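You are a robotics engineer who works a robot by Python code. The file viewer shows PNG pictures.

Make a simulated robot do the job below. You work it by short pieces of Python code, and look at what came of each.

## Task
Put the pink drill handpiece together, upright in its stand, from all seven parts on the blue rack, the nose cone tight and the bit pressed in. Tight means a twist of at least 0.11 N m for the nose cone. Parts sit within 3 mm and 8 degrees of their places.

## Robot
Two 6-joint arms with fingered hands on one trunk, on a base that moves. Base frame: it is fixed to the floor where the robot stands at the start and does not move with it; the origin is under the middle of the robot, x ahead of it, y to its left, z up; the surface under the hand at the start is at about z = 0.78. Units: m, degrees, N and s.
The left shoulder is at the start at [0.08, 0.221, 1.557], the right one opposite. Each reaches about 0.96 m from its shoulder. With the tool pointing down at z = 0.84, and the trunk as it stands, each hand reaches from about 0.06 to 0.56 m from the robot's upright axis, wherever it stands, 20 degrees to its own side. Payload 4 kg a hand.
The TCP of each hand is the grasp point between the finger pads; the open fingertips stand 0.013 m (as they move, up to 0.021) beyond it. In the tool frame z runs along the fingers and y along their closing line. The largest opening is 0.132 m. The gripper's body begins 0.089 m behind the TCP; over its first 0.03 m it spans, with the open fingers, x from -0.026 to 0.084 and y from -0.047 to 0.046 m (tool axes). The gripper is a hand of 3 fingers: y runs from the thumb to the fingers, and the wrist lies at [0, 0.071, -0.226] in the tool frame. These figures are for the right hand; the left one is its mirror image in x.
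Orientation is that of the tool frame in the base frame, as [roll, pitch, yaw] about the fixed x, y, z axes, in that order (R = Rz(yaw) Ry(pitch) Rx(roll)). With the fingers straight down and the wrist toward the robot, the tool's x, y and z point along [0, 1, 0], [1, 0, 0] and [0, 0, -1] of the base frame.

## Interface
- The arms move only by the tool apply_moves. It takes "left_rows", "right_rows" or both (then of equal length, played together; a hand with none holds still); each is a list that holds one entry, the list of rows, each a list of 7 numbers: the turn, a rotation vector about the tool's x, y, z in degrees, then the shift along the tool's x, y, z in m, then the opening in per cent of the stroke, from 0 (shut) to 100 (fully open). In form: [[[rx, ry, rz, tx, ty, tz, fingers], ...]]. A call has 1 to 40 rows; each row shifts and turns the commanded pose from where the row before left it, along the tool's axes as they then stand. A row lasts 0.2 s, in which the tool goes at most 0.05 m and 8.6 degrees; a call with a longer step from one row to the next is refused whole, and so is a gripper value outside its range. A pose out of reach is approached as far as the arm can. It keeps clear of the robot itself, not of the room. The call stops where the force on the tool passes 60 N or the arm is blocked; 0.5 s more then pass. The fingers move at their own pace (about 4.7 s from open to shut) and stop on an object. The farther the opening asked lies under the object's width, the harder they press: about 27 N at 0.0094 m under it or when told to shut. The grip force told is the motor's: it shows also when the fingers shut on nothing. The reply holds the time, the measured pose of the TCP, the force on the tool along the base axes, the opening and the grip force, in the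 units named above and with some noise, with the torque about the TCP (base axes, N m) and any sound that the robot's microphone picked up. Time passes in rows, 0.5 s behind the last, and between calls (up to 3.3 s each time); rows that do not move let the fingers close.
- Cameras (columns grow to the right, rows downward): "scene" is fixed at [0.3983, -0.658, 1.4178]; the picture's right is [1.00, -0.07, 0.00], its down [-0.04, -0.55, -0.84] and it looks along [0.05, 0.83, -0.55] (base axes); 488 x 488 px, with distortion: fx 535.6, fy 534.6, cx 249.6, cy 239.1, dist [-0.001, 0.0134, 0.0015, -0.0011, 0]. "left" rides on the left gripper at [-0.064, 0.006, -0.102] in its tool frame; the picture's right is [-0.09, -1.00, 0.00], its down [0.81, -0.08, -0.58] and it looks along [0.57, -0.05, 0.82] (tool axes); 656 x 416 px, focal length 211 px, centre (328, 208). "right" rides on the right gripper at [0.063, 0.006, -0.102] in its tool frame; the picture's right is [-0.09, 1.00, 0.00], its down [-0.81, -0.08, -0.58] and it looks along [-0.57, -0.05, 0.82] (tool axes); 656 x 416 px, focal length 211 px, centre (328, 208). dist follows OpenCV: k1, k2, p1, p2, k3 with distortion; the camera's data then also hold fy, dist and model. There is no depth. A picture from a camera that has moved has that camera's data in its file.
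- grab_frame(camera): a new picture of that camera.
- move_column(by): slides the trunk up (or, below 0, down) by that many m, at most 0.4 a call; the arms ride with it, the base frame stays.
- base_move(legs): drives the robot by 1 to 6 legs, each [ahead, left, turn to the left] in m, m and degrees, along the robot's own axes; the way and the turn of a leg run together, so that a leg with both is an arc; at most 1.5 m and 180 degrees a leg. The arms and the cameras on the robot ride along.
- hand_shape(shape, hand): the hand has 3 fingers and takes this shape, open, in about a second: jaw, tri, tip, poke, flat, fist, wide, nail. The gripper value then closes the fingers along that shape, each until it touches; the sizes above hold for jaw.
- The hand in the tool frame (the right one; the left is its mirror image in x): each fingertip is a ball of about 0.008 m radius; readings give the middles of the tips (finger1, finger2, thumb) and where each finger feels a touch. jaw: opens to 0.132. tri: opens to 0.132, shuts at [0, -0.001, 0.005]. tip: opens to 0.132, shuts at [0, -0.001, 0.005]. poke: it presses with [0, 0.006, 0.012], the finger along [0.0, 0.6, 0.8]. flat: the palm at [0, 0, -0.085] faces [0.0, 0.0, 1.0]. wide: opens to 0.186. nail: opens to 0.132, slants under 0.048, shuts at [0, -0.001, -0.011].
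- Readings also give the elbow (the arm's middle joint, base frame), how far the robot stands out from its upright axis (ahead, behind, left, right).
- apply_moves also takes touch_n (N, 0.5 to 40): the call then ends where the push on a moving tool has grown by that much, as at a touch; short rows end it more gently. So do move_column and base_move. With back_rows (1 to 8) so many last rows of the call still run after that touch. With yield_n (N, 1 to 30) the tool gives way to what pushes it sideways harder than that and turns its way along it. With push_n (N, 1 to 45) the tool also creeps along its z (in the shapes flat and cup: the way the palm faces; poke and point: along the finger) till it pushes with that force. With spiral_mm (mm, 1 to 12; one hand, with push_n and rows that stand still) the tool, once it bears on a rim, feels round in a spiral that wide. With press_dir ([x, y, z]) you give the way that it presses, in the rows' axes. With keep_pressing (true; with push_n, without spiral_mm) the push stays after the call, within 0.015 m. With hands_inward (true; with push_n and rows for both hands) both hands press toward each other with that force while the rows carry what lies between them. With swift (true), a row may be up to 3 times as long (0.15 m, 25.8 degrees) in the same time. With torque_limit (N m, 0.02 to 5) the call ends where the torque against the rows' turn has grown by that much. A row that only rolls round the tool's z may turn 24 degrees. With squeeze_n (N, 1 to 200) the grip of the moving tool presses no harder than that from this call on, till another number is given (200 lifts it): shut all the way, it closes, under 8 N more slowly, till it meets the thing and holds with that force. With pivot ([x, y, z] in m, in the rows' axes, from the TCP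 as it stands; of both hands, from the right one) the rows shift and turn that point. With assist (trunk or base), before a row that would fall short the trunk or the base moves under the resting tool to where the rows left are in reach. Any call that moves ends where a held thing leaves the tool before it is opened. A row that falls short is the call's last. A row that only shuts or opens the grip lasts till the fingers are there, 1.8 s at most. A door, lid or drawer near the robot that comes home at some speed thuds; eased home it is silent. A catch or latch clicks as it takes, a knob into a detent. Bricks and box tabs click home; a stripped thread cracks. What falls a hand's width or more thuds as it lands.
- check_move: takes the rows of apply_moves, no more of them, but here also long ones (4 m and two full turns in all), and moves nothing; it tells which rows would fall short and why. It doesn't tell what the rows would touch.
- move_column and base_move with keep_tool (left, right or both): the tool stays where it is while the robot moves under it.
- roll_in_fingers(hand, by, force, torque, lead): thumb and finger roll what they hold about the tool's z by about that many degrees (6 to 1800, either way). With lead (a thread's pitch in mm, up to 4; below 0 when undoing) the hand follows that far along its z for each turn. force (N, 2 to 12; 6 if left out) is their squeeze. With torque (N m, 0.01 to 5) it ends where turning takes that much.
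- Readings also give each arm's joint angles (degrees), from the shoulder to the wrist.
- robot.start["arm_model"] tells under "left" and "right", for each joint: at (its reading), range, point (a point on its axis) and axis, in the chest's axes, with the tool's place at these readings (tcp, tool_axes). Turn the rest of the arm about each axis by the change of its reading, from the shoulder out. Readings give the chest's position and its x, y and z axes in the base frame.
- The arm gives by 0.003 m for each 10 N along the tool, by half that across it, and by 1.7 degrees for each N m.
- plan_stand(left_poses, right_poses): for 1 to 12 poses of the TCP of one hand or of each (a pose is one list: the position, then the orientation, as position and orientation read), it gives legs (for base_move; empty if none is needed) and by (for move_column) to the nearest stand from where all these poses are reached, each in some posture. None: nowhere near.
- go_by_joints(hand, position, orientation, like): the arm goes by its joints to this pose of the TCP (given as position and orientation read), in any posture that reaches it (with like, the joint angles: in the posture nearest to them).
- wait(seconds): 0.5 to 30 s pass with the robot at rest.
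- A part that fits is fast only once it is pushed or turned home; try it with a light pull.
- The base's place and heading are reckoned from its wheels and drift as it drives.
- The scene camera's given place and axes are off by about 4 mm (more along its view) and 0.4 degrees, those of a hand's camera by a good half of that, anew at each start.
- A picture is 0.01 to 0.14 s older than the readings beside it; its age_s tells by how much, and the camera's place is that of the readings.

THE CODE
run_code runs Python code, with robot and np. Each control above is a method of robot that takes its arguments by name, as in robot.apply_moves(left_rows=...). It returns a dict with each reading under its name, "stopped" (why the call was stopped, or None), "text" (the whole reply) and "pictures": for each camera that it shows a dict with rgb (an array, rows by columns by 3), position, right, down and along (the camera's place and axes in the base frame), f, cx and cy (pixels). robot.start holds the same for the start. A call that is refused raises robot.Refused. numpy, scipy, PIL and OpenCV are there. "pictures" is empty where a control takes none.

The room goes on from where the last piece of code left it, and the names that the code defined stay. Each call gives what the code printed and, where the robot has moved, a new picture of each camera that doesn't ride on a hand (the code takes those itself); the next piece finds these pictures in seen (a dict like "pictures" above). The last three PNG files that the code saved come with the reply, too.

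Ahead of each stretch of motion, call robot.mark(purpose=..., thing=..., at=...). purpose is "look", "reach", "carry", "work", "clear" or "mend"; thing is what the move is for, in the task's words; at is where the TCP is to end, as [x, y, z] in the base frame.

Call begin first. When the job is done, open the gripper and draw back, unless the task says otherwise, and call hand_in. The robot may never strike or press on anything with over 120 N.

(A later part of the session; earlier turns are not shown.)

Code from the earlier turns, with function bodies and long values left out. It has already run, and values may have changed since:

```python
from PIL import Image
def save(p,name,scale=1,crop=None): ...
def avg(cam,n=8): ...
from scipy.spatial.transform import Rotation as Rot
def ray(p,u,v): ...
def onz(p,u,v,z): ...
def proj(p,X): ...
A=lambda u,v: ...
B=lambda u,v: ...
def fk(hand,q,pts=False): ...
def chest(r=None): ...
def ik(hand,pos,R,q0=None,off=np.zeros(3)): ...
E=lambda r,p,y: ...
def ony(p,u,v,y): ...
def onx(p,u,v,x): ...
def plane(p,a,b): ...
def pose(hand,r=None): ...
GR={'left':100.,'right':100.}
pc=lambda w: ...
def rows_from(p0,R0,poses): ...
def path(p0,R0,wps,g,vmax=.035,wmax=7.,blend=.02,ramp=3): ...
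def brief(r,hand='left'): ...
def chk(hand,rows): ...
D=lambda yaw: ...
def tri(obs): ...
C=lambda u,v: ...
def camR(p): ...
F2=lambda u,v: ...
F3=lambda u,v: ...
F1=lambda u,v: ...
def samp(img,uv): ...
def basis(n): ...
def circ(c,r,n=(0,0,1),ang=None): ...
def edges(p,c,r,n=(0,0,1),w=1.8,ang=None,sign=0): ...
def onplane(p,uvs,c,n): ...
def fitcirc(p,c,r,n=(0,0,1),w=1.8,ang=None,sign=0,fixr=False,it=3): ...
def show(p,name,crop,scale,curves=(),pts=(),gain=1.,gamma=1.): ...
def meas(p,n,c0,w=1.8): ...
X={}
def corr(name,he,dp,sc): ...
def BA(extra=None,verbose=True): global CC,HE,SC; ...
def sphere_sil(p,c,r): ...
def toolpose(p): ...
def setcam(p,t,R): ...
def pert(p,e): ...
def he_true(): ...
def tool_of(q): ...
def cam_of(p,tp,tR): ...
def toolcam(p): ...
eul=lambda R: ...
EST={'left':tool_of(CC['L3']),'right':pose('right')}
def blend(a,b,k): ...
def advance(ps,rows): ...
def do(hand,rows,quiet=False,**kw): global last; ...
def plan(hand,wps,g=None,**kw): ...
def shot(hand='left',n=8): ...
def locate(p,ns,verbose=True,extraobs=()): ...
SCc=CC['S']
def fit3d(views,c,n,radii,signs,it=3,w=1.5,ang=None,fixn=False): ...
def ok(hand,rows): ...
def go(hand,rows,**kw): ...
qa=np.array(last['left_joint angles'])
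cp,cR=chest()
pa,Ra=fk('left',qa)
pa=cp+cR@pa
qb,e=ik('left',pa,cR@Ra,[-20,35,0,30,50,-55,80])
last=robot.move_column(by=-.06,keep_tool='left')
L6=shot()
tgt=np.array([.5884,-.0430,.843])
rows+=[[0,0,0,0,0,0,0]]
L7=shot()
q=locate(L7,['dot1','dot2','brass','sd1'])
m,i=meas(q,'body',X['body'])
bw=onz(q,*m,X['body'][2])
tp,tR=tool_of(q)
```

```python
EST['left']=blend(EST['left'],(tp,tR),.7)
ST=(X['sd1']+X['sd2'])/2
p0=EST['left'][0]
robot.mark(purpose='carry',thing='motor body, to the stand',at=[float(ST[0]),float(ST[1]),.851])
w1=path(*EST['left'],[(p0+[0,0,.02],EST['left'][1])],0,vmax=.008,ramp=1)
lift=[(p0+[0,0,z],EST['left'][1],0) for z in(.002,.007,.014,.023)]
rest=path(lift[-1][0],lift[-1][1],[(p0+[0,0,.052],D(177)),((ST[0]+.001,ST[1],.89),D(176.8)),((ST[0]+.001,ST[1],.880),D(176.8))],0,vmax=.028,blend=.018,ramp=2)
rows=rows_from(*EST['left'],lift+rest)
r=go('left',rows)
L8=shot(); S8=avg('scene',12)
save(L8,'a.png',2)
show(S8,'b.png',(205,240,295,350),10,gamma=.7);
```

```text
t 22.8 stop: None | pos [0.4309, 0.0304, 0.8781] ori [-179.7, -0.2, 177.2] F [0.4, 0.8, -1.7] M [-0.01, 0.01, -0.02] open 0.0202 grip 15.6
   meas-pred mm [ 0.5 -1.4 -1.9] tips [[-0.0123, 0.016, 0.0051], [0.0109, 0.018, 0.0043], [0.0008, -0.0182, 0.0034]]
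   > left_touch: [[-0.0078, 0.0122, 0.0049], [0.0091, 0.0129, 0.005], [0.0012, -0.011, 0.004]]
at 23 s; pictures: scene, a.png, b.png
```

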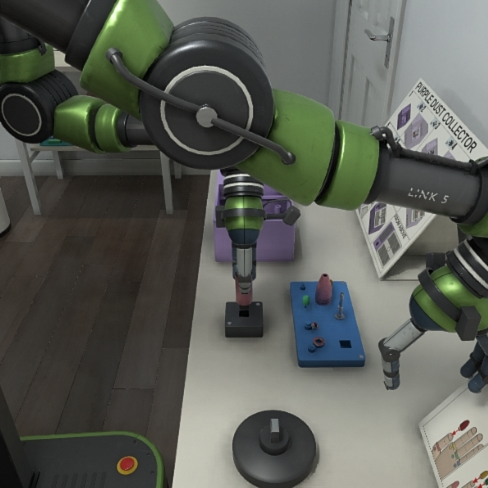

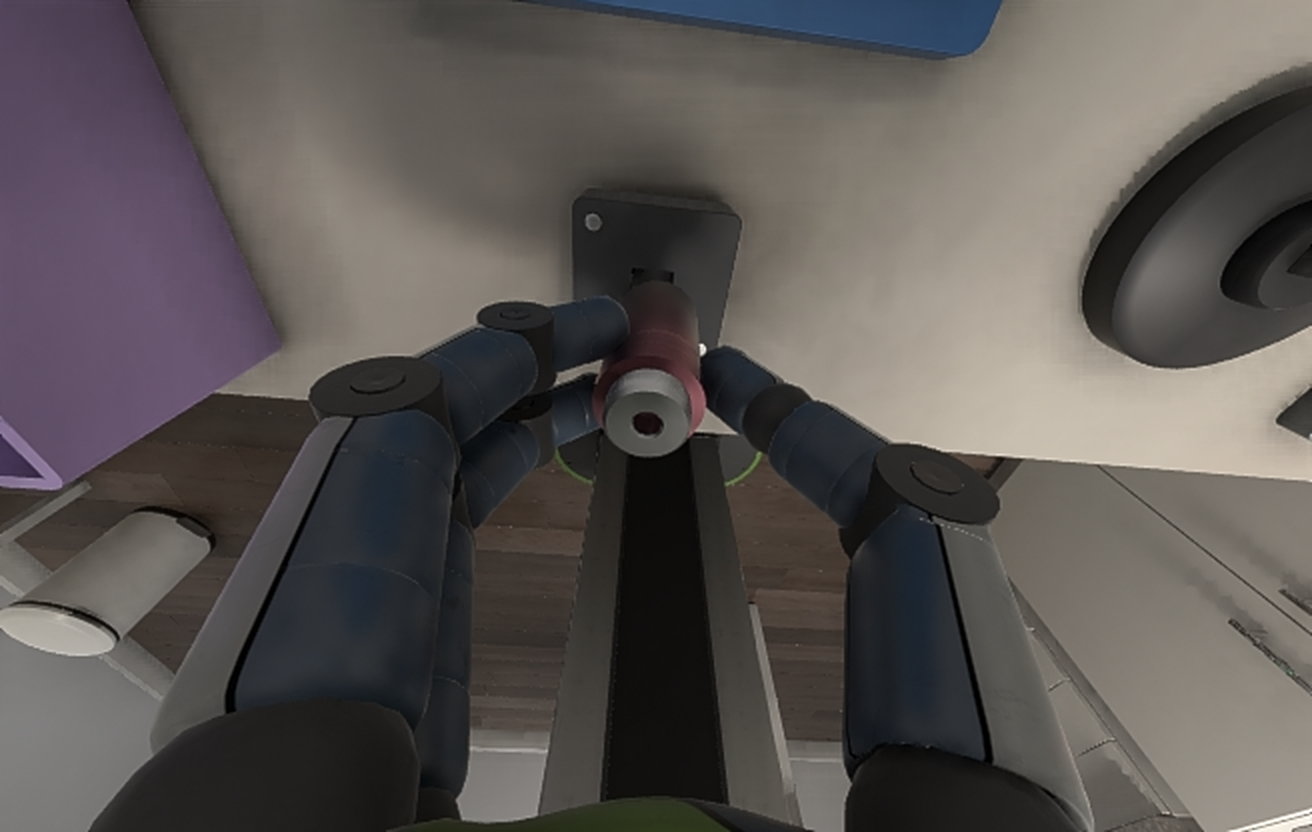

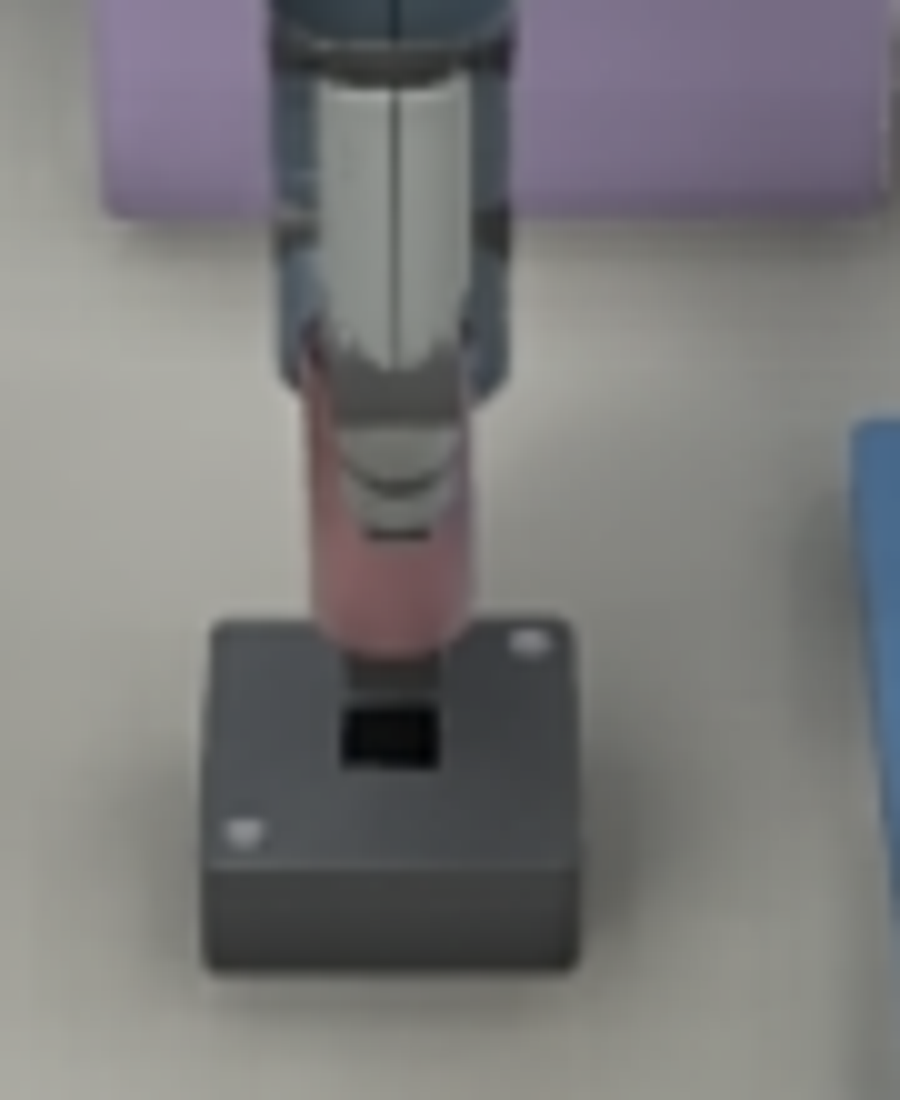

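```python
q=locate(L8,['sd1']); tp,tR=tool_of(q)
def square(c,h,ang=-3.15,n=9):
    R=Rot.from_euler('z',ang,degrees=True).as_matrix(); t=np.linspace(-h,h,n); o=[]
    for a in t: o+=[(a,h,0),(a,-h,0),(h,a,0),(-h,a,0)]
    return np.array(c)+np.array(o)@R.T
for nm,L in(('L7',L7),('L8',L8)):
    tc=toolcam(L)
    a=fitcirc(tc,(.0009,-.0006,-.0205),.0035,sign=1); b=fitcirc(tc,(.0009,-.0006,-.0205),.0095); c_=fitcirc(tc,(.0009,-.0006,-.0115),.013,ang=np.arange(70,290,5),w=2.5)
    d_=fitcirc(tc,(.0002,.0,.0414),.013,ang=np.arange(130,260,5),w=2.5,fixr=True)
    print(nm,a,b,c_,d_,sep='\n  ')
tc=toolcam(L8)
i1=show(q,None,(280,90,380,190),8,gamma=.55)
i2=show(q,None,(280,90,380,190),8,[square(ST,.0083),square(ST,.032,n=21),circ(tp+tR@d_[0],.013)],gamma=.55)
Image.fromarray(np.hstack([i1,i2])).save('a.png')
Sq=pert(S8,SC)
bb=tp+tR@d_[0]; print('body bottom',bb,'hole',ST)
i1=show(Sq,None,(220,280,270,340),14,gamma=.55)
i2=show(Sq,None,(220,280,270,340),14,[square(ST,.0083),square(ST,.032,n=21),circ(bb,.013),square(bb-[0,0,.013],.0078)],gamma=.55)
Image.fromarray(np.hstack([i1,i2])).save('b.png')
```

```text
locate [ 1.21 -0.35 -0.02  0.03  0.09  0.05] [('sd1', array([ 0.03, -0.01]), [(5.93, 0.07)])]
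  tool [0.4304 0.0296 0.8795] [-179.69   -0.04  177.12]
L7
  (array([ 0.001 , -0.0007, -0.0205]), np.float64(0.0033538407516639016), np.float64(0.19954005489736976))
  (array([ 0.0015,  0.0011, -0.0205]), np.float64(0.009696713916416166), np.float64(0.1254815944967975))
  (array([ 0.0017, -0.0001, -0.0115]), np.float64(0.01238955494518694), np.float64(0.17147936019684662))
  (array([ 0.0008, -0.0005,  0.0414]), np.float64(0.013000142071963542), np.float64(0.09114736378619868))
L8
  (array([ 0.0012,  0.0014, -0.0205]), np.float64(0.003377671346127791), np.float64(0.0904775841937296))
  (array([ 0.0015,  0.0012, -0.0205]), np.float64(0.009666703077679974), np.float64(0.19383604336930843))
  (array([ 0.0018,  0.0001, -0.0115]), np.float64(0.012447762706076669), np.float64(0.11151982712399262))
  (array([0.0002, 0.0001, 0.0414]), np.float64(0.013000106824054398), np.float64(0.1417967881971531))
body bottom [0.4302 0.0295 0.8381] hole [0.4294 0.0318 0.8095]
at 23 s; pictures: a.png, b.png
```

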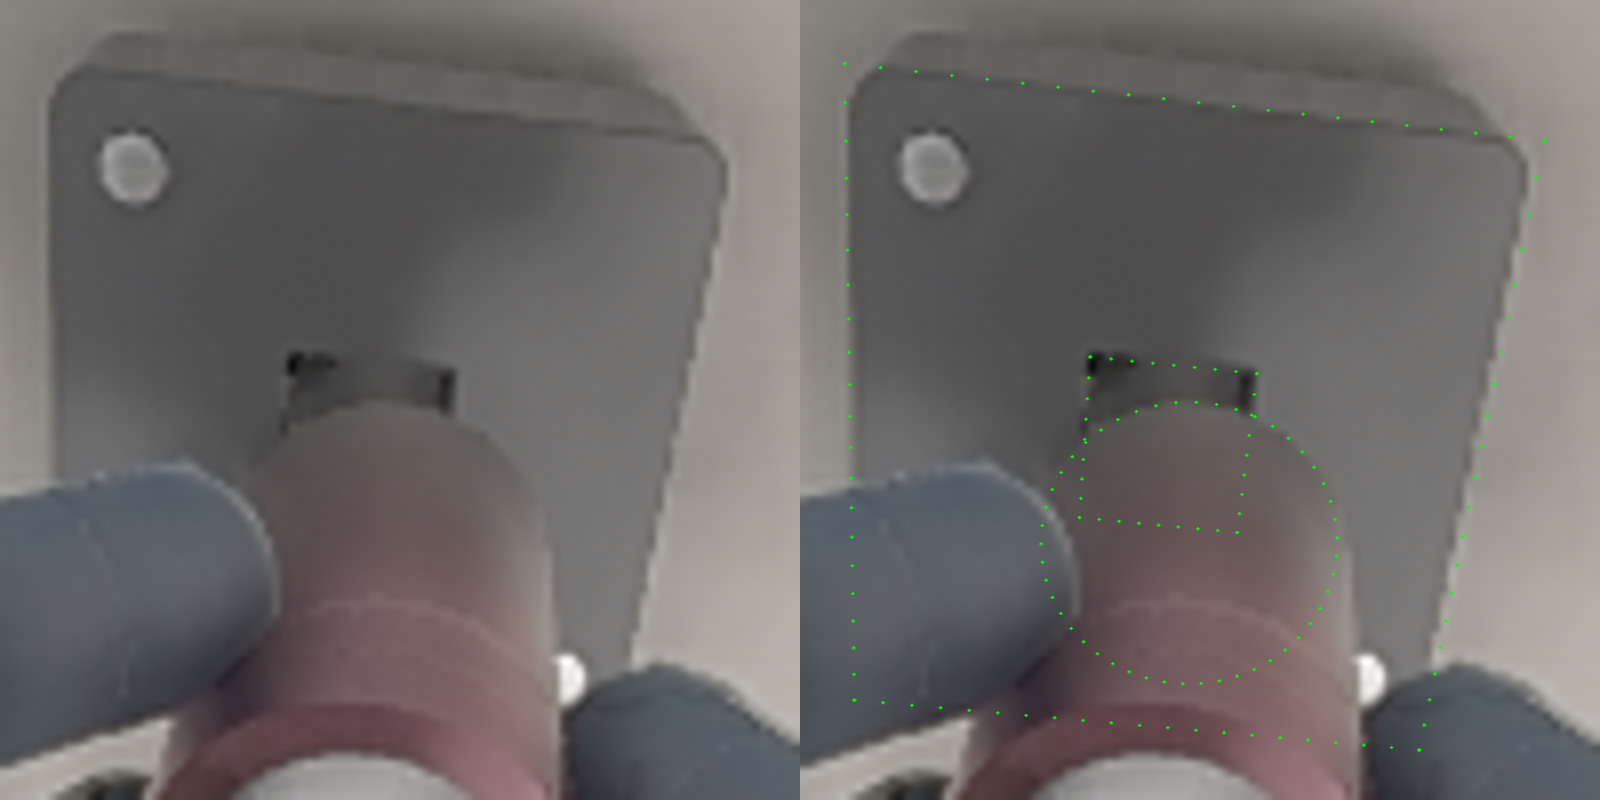

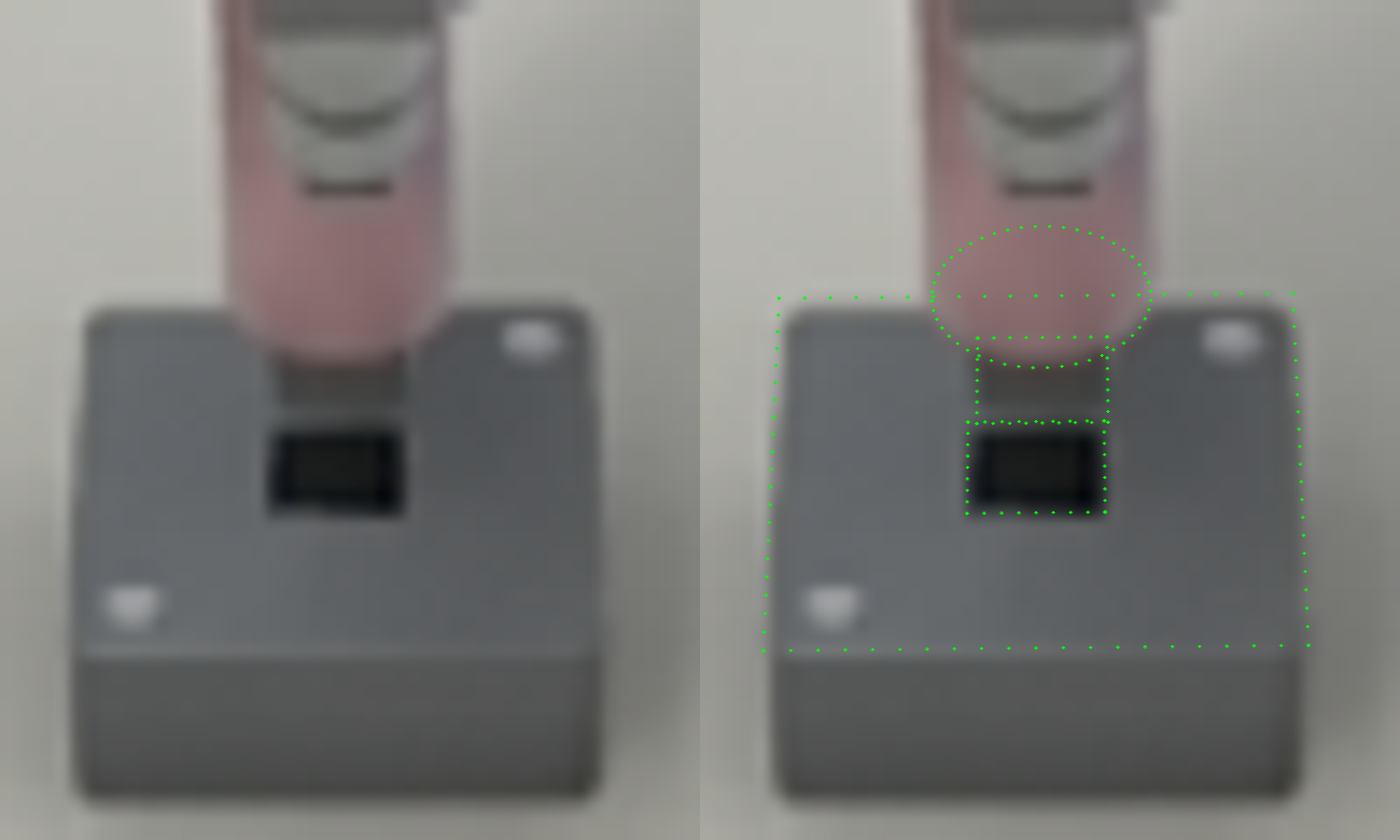

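```python
EST['left']=(tp,tR)
a=np.array([ST[0]+.0002,ST[1]-.0001,.868]); b=a.copy(); b[2]=.846
Rg=tR
ps=path(tp,tR,[(a,D(176.9))],0,vmax=.005,ramp=1)+path(a,D(176.9),[(b,D(176.9))],0,vmax=.003,ramp=1)
r=go('left',rows_from(tp,tR,ps),touch_n=5)
L9=shot(); S9=avg('scene',8); q=locate(L9,['sd1'])
i1=show(q,None,(270,100,390,240),6,gamma=.6); i2=show(S9,None,(215,275,275,345),12,gamma=.6)
Image.fromarray(np.hstack([i1,i2])).save('a.png')
```

```text
t 26.0 stop: stopped in row 13 (left hand): the force on the tool changed by as much as was asked; the commanded pose now lies on the row's line, as far along as the tool got | pos [0.4315, 0.0315, 0.8498] ori [179.8, -0.2, 176.8] F [0.4, -0.2, -3.7] M [0.05, 0.02, -0.01] open 0.0211 grip 16.1
   meas-pred mm [ 1.9 -0.2  3.8] tips [[-0.0121, 0.0161, 0.0037], [0.0114, 0.017, 0.0042], [0.0003, -0.0189, 0.0039]]
   > left_touch: [[-0.0084, 0.0114, 0.0032], [0.009, 0.0122, 0.0055], [0.0009, -0.0134, 0.0042]]
   > heard: snap
   > stopped in row 13 (left hand): the force on the tool changed by as much as was asked; the commanded pose now lies on the row's line, as far along as the tool got
locate [ 0.49  0.35  0.22 -0.03  0.04  0.01] [('sd1', array([0.01, 0.01]), [(6.21, 0.12)])]
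  tool [0.4302 0.0309 0.8497] [179.79  -0.28 176.87]
at 26 s; pictures: scene, a.png
```

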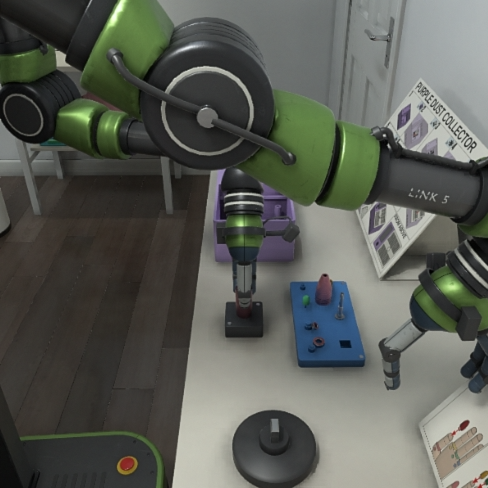

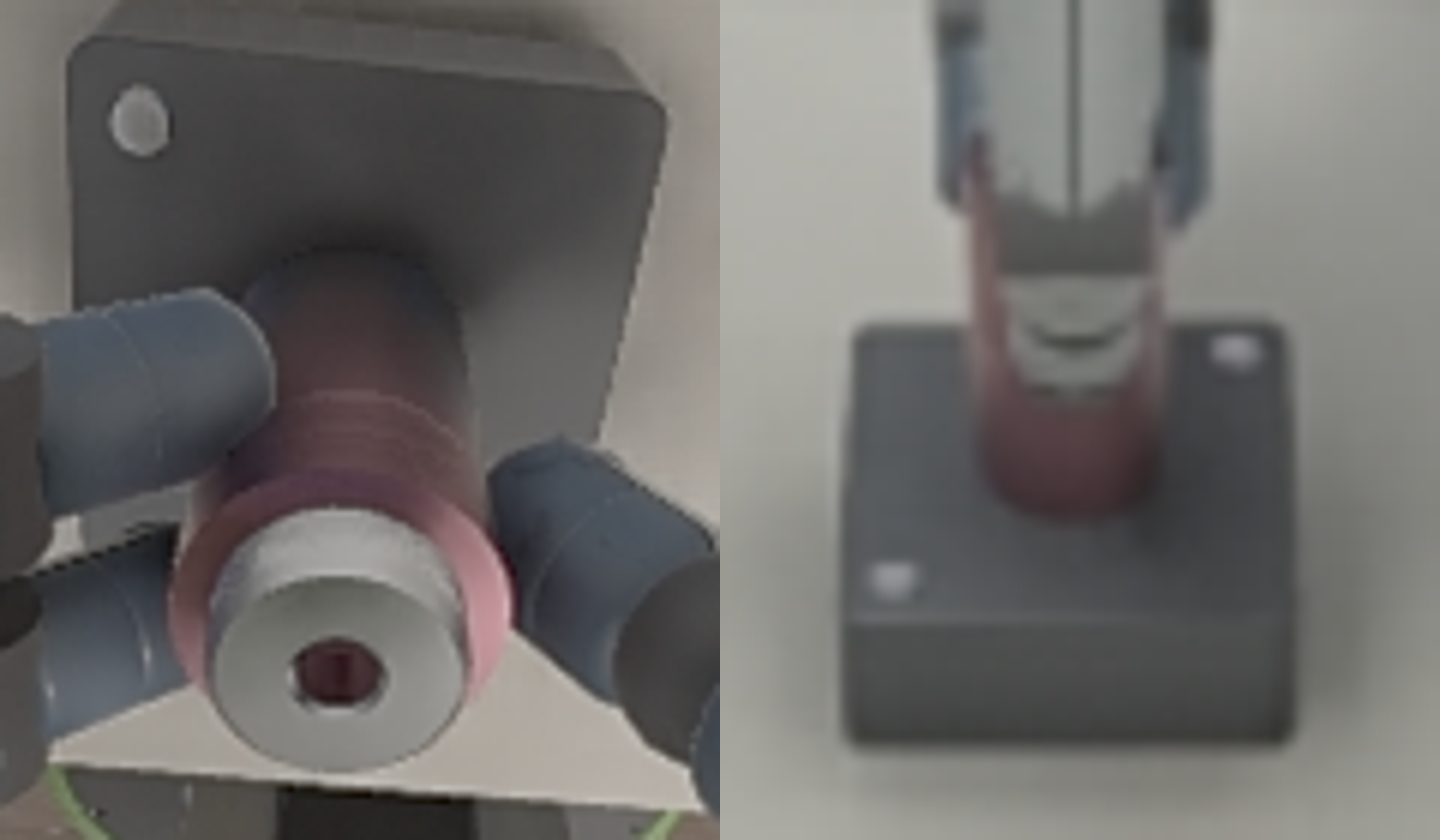

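```python
EST['left']=tool_of(q)
robot.mark(purpose='work',thing='motor body, light pull to check its fit',at=[.43,.031,.851])
Z=lambda dz,g=0:[0,0,0,0,0,dz,g]
r=do('left',[Z(-.0012),Z(0),Z(0),Z(0)])
```

```text
t 26.8 stop: None | pos [0.4315, 0.0317, 0.8501] ori [179.8, -0.2, 176.8] F [2.1, -1.7, -6.5] M [0.01, -0.01, 0.02] open 0.0209 grip 16.1
   meas-pred mm [ 1.3  0.8 -0.8] tips [[-0.0121, 0.0145, 0.0045], [0.0114, 0.017, 0.0042], [0.0003, -0.0189, 0.0039]]
   > left_mean force: [0.61, -2.37, -5.58]
   > left_touch: [[-0.0083, 0.011, 0.0038], [0.0096, 0.012, 0.005], [0.0006, -0.013, 0.0035]]
   > right_mean force: [-0.15, 0.01, 0.11]
at 27 s; pictures: scene
```

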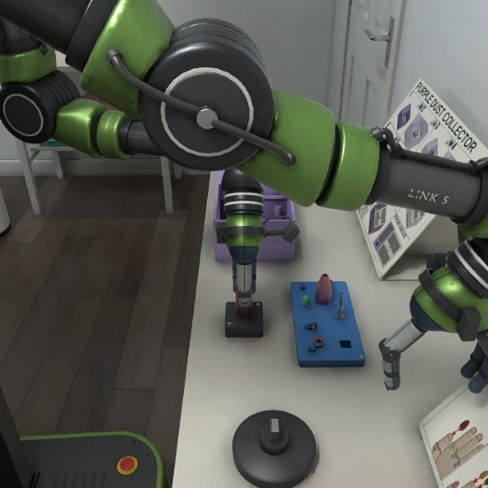

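```python
robot.mark(purpose='clear',thing='motor body',at=[.43,.031,.851])
last=robot.hand_shape(shape='tri',hand='left'); GR['left']=100.; brief(last); print(last['left_fingertips'],last['left_shape'])
for g in (30,5,0):
    print(robot.check_move(left_rows=[[Z(0,g)]])['text'])
L10=shot(); q=locate(L10,['sd1','sd2']); save(L10,'a.png',2)
```

```text
t 27.7 stop: None | pos [0.4304, 0.0333, 0.8515] ori [179.8, -0.2, 176.8] F [-0.3, 0.0, 0.6] M [0.0, 0.01, 0.02] open 0.1306 grip 0.2
[[-0.0118, 0.0692, 0.0072], [0.012, 0.07, 0.0068], [-0.001, -0.07, 0.0059]] tri
every row is in reach
left fingertips at the last pose, as now bent (base frame): [[0.446, 0.1, 0.844], [0.422, 0.102, 0.844], [0.427, -0.038, 0.844]]
every row is in reach
left fingertips at the last pose, as now bent (base frame): [[0.446, 0.1, 0.844], [0.422, 0.102, 0.844], [0.427, -0.038, 0.844]]
every row is in reach
left fingertips at the last pose, as now bent (base frame): [[0.446, 0.1, 0.844], [0.422, 0.102, 0.844], [0.427, -0.038, 0.844]]
locate [-0.53  0.54  0.31 -0.08 -0.12  0.14] [('sd1', array([ 0.08, -0.05]), [(6.08, 0.13)]), ('sd2', array([-0.13,  0.09]), [(5.11, 0.26)])]
  tool [0.4291 0.0321 0.851 ] [179.81  -0.35 176.65]
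at 28 s; pictures: scene, a.png
```

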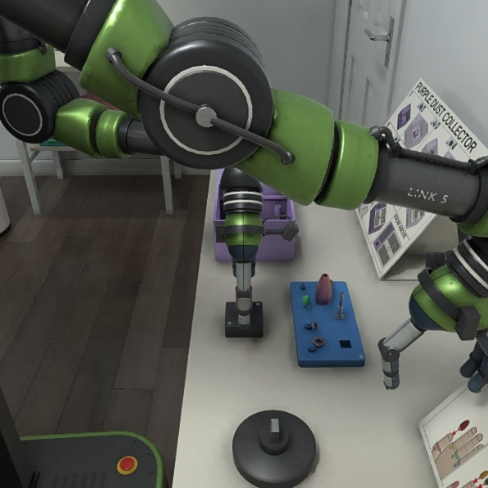

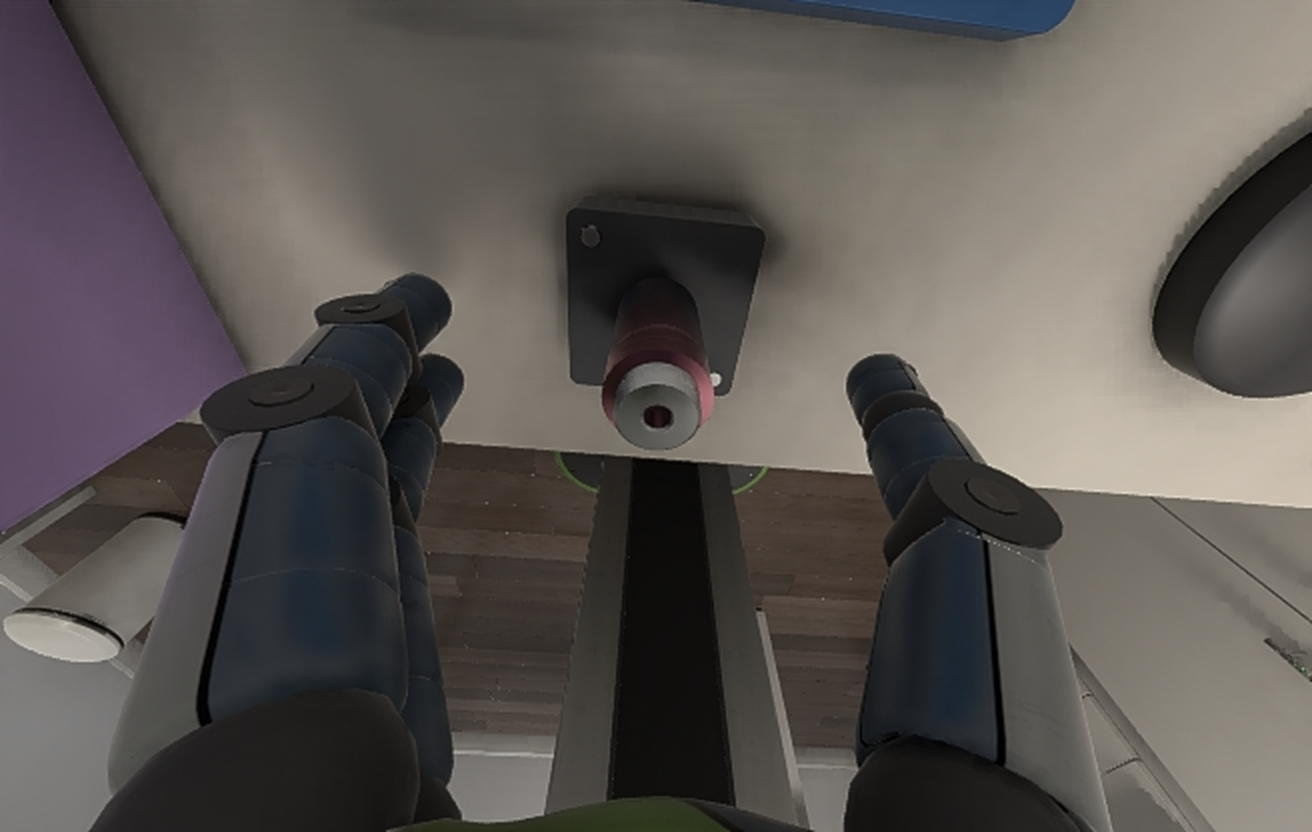

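```python
EST['left']=tool_of(q); Q10=q
robot.mark(purpose='reach',thing='spindle',at=[.5919,.0228,.845])
p0=EST['left'][0]
rows=plan('left',[(p0+[.012,0,.046],D(177)),((.575,.0235,.897),D(177)),((.5919,.0228,.878),D(177))],g=15,vmax=.022,blend=.022,ramp=3)
r=go('left',rows)
L11=shot(); q=locate(L11,['dot1','dot2','brass']); save(L11,'a.png',2)
```

```text
t 30.9 stop: None | pos [0.593, 0.0221, 0.8804] ori [-179.8, 0.3, 177.3] F [-0.3, -0.3, -1.2] M [-0.02, 0.01, -0.03] open 0.0192 grip 0.1
   meas-pred mm [ 1.1 -0.7  2.4] tips [[-0.0121, 0.0173, 0.0045], [0.0118, 0.0181, 0.0048], [-0.0005, -0.0193, 0.0034]]
locate [ 0.02  0.22 -1.29  0.03  0.04 -0.11] [('dot1', array([-0.05,  0.01]), [(6.04, 0.07)]), ('dot2', array([ 0.03, -0.02]), [(6.12, 0.09)]), ('brass', array([0.02, 0.02]), [(13.56, 0.1), (8.69, 0.09)])]
  tool [0.5924 0.0228 0.8805] [-179.87    0.17  177.27]
at 31 s; pictures: scene, a.png
```

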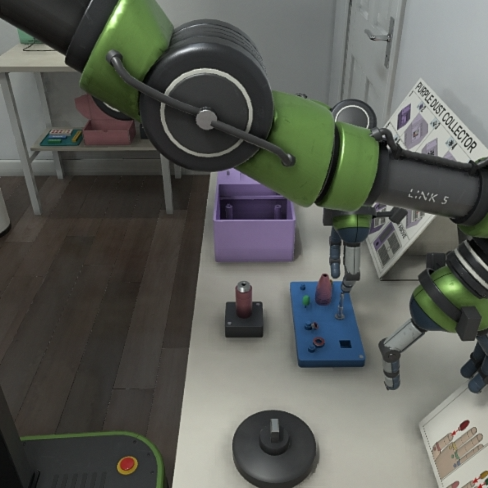

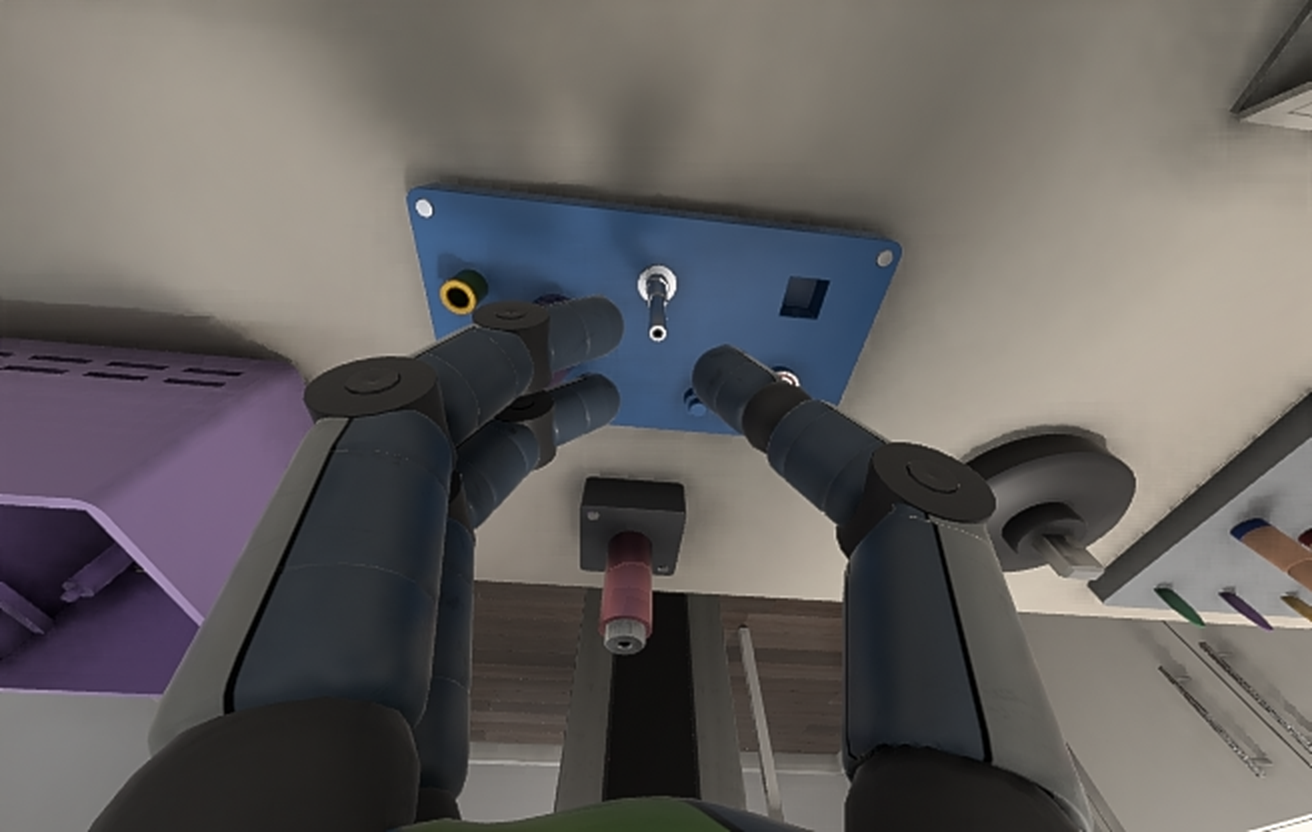

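```python
EST['left']=tool_of(q); Q11=q
last=robot.hand_shape(shape='tip',hand='left'); GR['left']=100.; print(last['text'])
L12=shot(); save(L12,'a.png',2)
```

```text
clock: 31.8
left_position: [0.5925, 0.0221, 0.8804]
left_orientation: [-179.8, 0.3, 177.3]
left_force: [-0.3, 0.6, 0.3]
left_moment: [0.02, -0.01, 0.0]
left_opening: 0.1313
left_grip_force: 0.1
left_shape: tip
left_fingertips: [[-0.012, 0.0709, 0.0058], [0.0121, 0.0711, 0.0055], [0.0005, -0.0733, 0.0054]]
left_joint angles: [-13.8, 24.1, 0.0, 62.5, 40.0, -79.9, 96.0]
left_elbow: [0.2604, 0.1782, 1.1645]
right_position: [0.6404, -0.2322, 0.9225]
right_orientation: [-179.8, 0.0, 89.9]
right_force: [1.6, 0.6, 0.3]
right_moment: [-0.01, 0.03, -0.01]
right_opening: 0.0788
right_grip_force: 0.0
right_shape: jaw
right_fingertips: [[0.0121, 0.0472, 0.0051], [-0.0117, 0.0469, 0.0054], [0.0002, -0.0491, 0.0043]]
right_joint angles: [1.0, 48.4, 0.0, 27.5, -0.7, -115.9, -1.1]
right_elbow: [0.3859, -0.2254, 1.2726]
trunk travel left (down, up): [-0.744, 0.096]
robot x, y, heading: [-0.0008, 0.0032, -0.4]
stands out: [0.767, 0.29, 0.307, 0.294]
chest position: [0.0046, -0.0007, 1.4923]
chest axes: [[1.0, 0.0, -0.0035], [0.0, 1.0, 0.0004], [0.0035, -0.0004, 1.0]]
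at 32 s; pictures: scene, a.png
```

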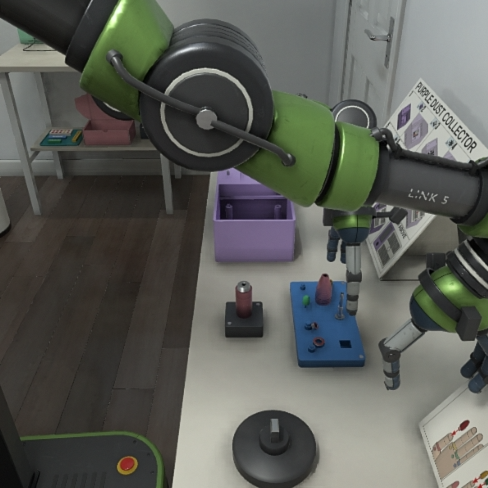

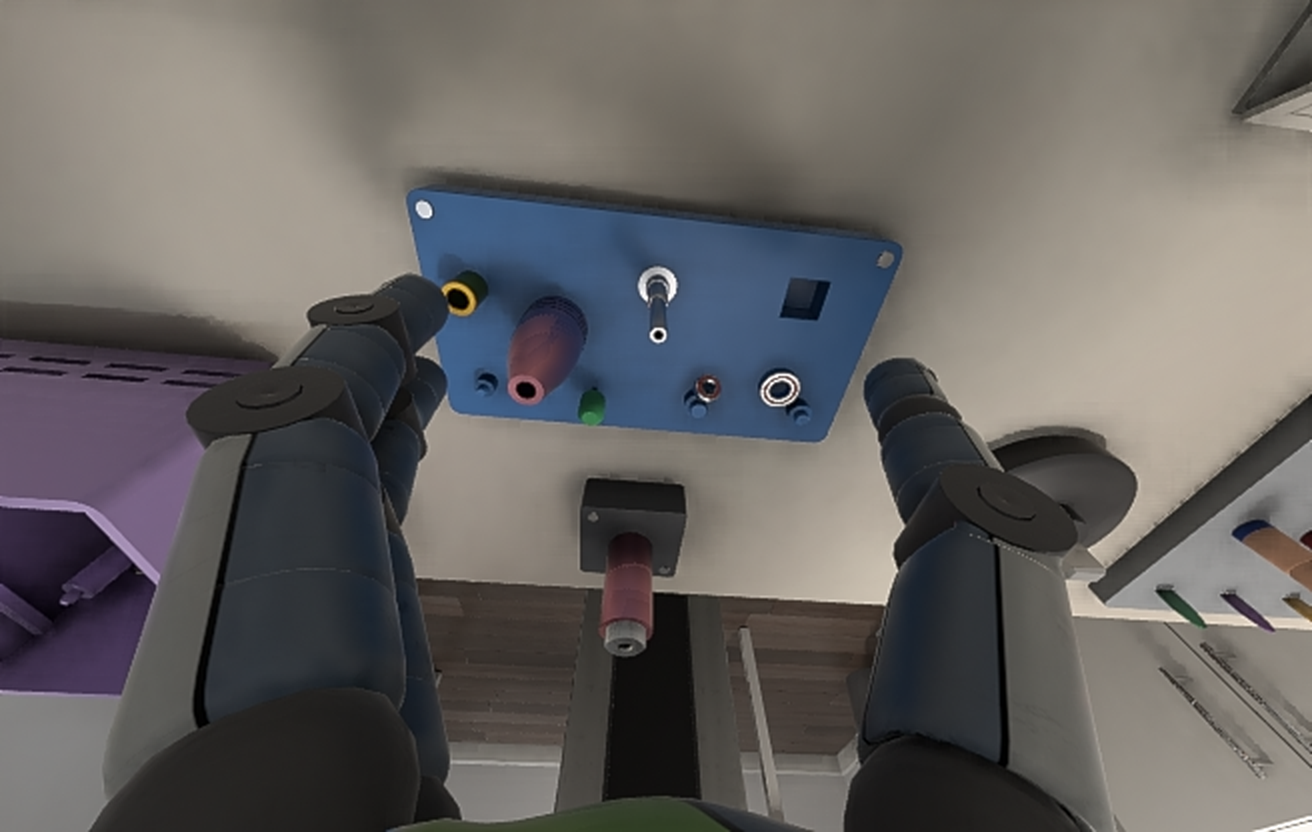

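```python
Q12=locate(L12,['dot1','dot2','cone','spin','sd1'])
show(Q12,'b.png',(210,120,420,225),7.5,gamma=.7)
EST['left']=tool_of(Q12)
p0,R0_=EST['left']
ps=[(p0,R0_,55)]+path(p0,R0_,[((.5919,.0228,.868),D(177))],10,vmax=.002,ramp=2)
rows=rows_from(p0,R0_,ps); rows[0]=Z(0,10)
r=go('left',rows)
L13=shot(); save(L13,'a.png',2)
```

```text
locate [-0.6  -0.3   0.08  0.07  0.08  0.03] [('dot1', array([ 0.09, -0.05]), [(6.09, 0.07)]), ('dot2', array([ 0.01, -0.04]), [(6.21, 0.09)]), ('cone', array([-0.04,  0.07]), [(6.78, 0.07)]), ('spin', array([-0.07,  0.01]), [(2.96, 0.06), (5.56, 0.07)]), ('sd1', array([ 0.02, -0.01]), [(6.2, 0.16)])]
  tool [0.5927 0.0233 0.8799] [-179.74    0.26  177.33]
t 36.1 stop: None | pos [0.5925, 0.023, 0.8666] ori [179.7, 0.2, 177.2] F [0.8, 0.6, 0.1] M [-0.03, -0.01, 0.02] open 0.0129 grip 0.1
   meas-pred mm [ 0.6  0.2 -1.4] tips [[-0.0116, 0.0149, 0.0053], [0.0117, 0.0146, 0.0053], [0.0003, -0.0151, 0.0038]]
at 36 s; pictures: scene, b.png, a.png
```

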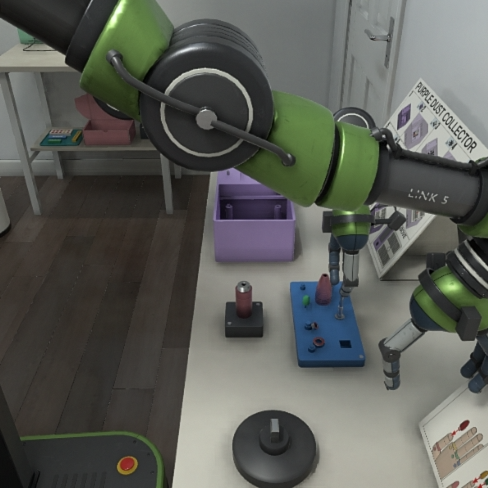

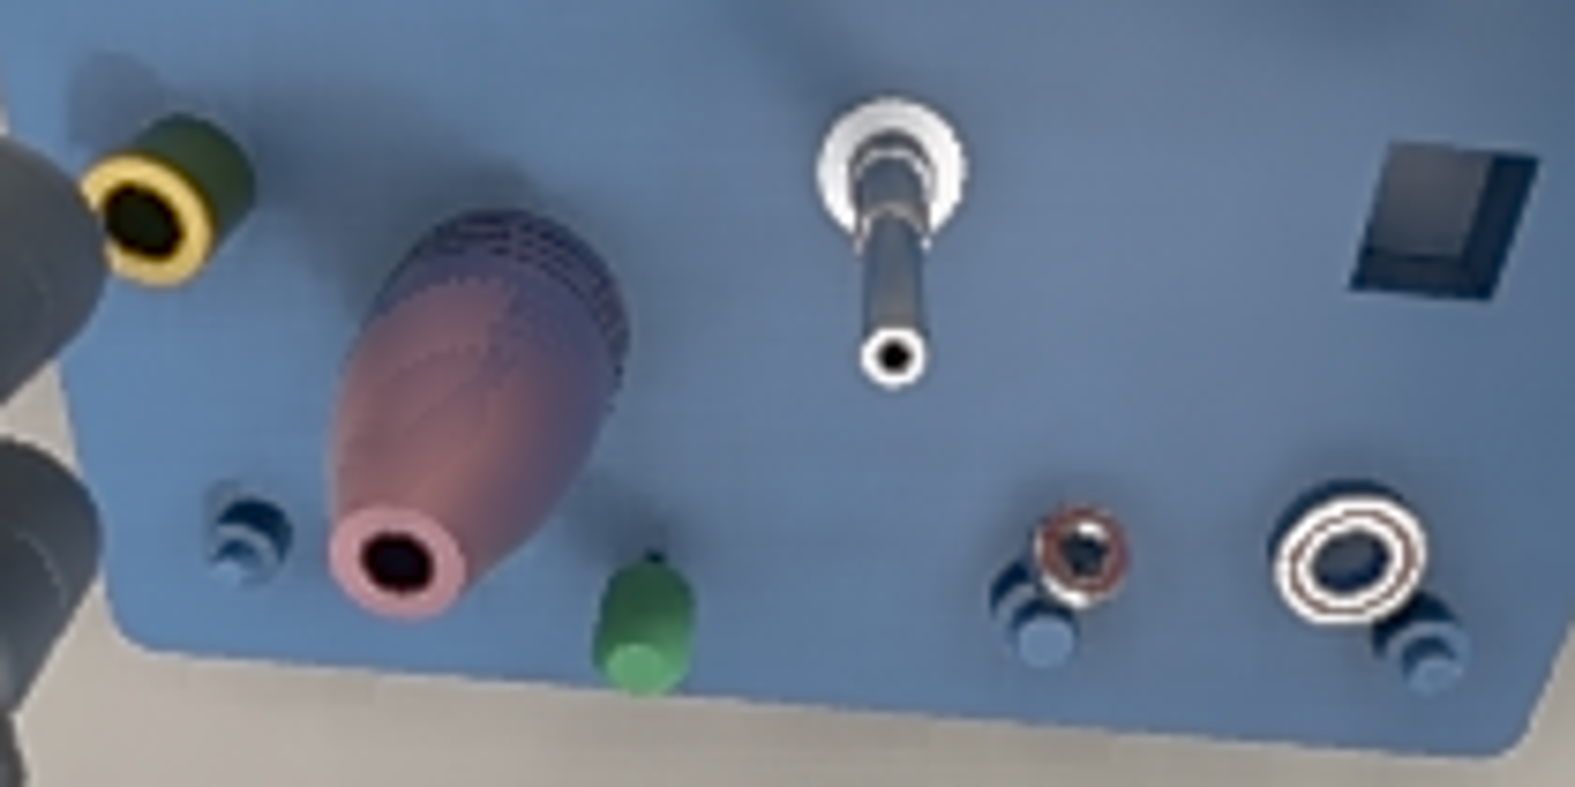

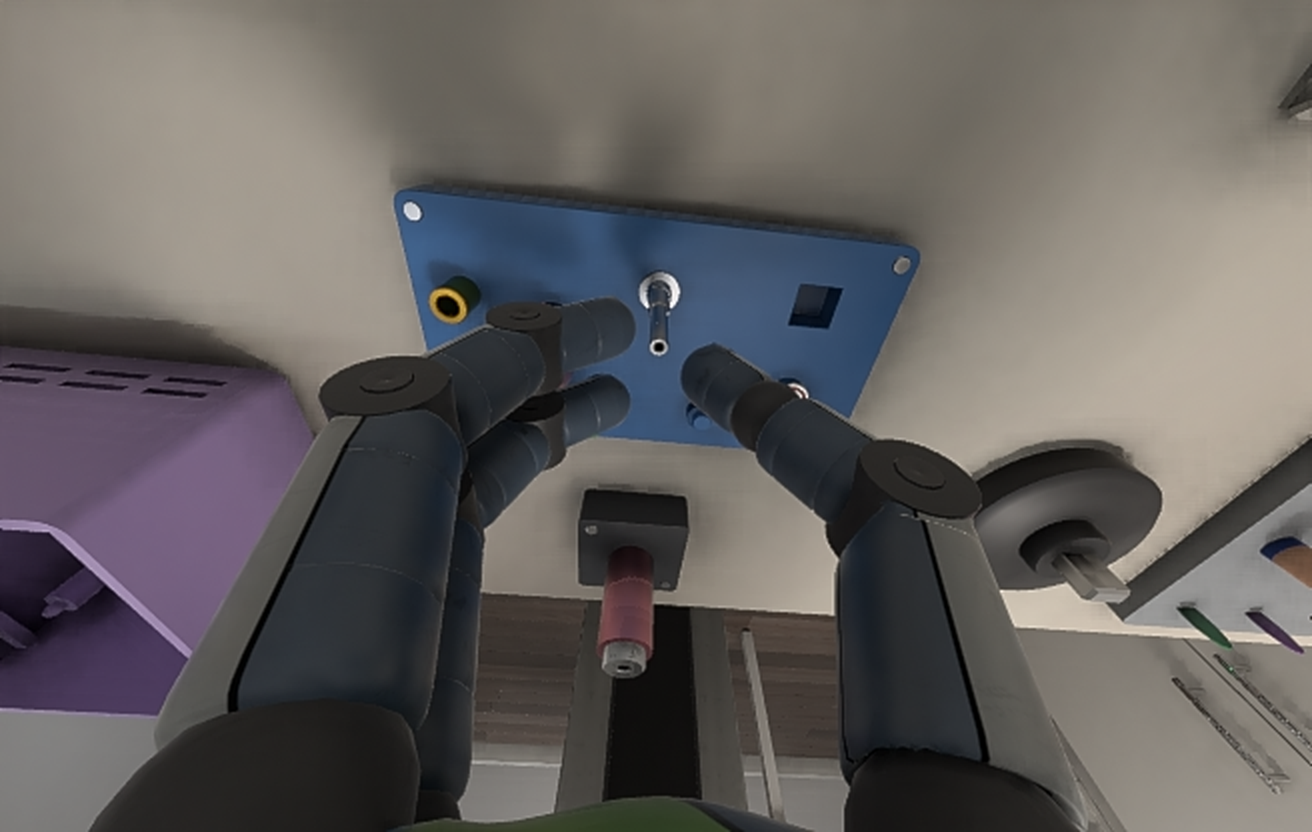

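```python
Q13=locate(L13,['dot1','dot2','brass','spin','sd1'])
tc=toolcam(L13)
print('knuckles finger',onx(tc,523/2,314/2,-.0205),onx(tc,385/2,379/2,-.0215),'thumb',onx(tc,908/2,466/2,-.0095))
print('open: finger',onx(tc,352/2,308/2,-.0205),onx(tc,268/2,392/2,-.0215),'thumb',onx(tc,1012/2,502/2,-.0095))
def rev(c,prof,n=(0,0,1),ang=None):
    n=np.array(n,float); return [circ(np.array(c)+n*h,r,n,ang) for h,r in prof]
views={'L1':CC['L1'],'L2':CC['L2'],'L12':Q12,'L13':Q13,'S':SCc}
fl=fit3d([CC['L1'],CC['L2'],CC['L3'],Q12,Q13],(.5919,.0228,.802),(0,0,1),[.008],[-1],fixn=True,ang=np.arange(-110,111,6)); print('flange',fl)
bg=fit3d([CC['L1'],Q12],(.5455,-.039,.805),(0,0,1),[.009,.0043],[-1,1],fixn=True,w=2); print('big',bg)
sp=[(0,.008),(0,.004),(.006,.004),(.0225,.0037),(.0225,.003),(X['spin'][2]-fl[0][2],.003)]
ims=[]
for k,v_ in views.items():
    u,v=np.round(proj(v_,(.5919,.0228,.826))).astype(int); cr=(u-20,v-25,u+20,v+25)
    ims.append(np.vstack([show(v_,None,cr,8,gamma=.7),show(v_,None,cr,8,rev(fl[0],sp,ang=np.arange(0,360,20)),gamma=.7)]))
Image.fromarray(np.hstack(ims)).save('a.png')
S13=pert(avg('scene',8),SC); show(S13,'b.png',(370,260,488,400),8,gamma=.7);
```

```text
locate [-0.25  0.19 -1.01  0.03  0.   -0.2 ] [('dot1', array([-0.05, -0.07]), [(6.02, 0.07)]), ('dot2', array([-0.04, -0.08]), [(6.08, 0.07)]), ('brass', array([ 0.06, -0.01]), [(13.45, 0.09), (8.67, 0.08)]), ('spin', array([-0.02,  0.1 ]), [(3.1, 0.06), (5.54, 0.06)]), ('sd1', array([0.07, 0.07]), [(7.09, 0.16)])]
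  tool [0.5918 0.0232 0.8688] [179.76   0.09 177.33]
knuckles finger [-0.0205  0.0306 -0.0143] [-0.0215  0.0429 -0.0452] thumb [-0.0095 -0.0453 -0.0417]
open: finger [-0.0205  0.0631 -0.019 ] [-0.0215  0.0556 -0.0508] thumb [-0.0095 -0.0599 -0.0492]
flange (array([0.5917, 0.0228, 0.8016]), array([0., 0., 1.]), array([0.0082]), np.float64(0.09646213206997442))
big (array([ 0.5451, -0.0391,  0.8053]), array([0., 0., 1.]), array([0.0097, 0.005 ]), np.float64(0.118560723930596))
at 36 s; pictures: a.png, b.png
```

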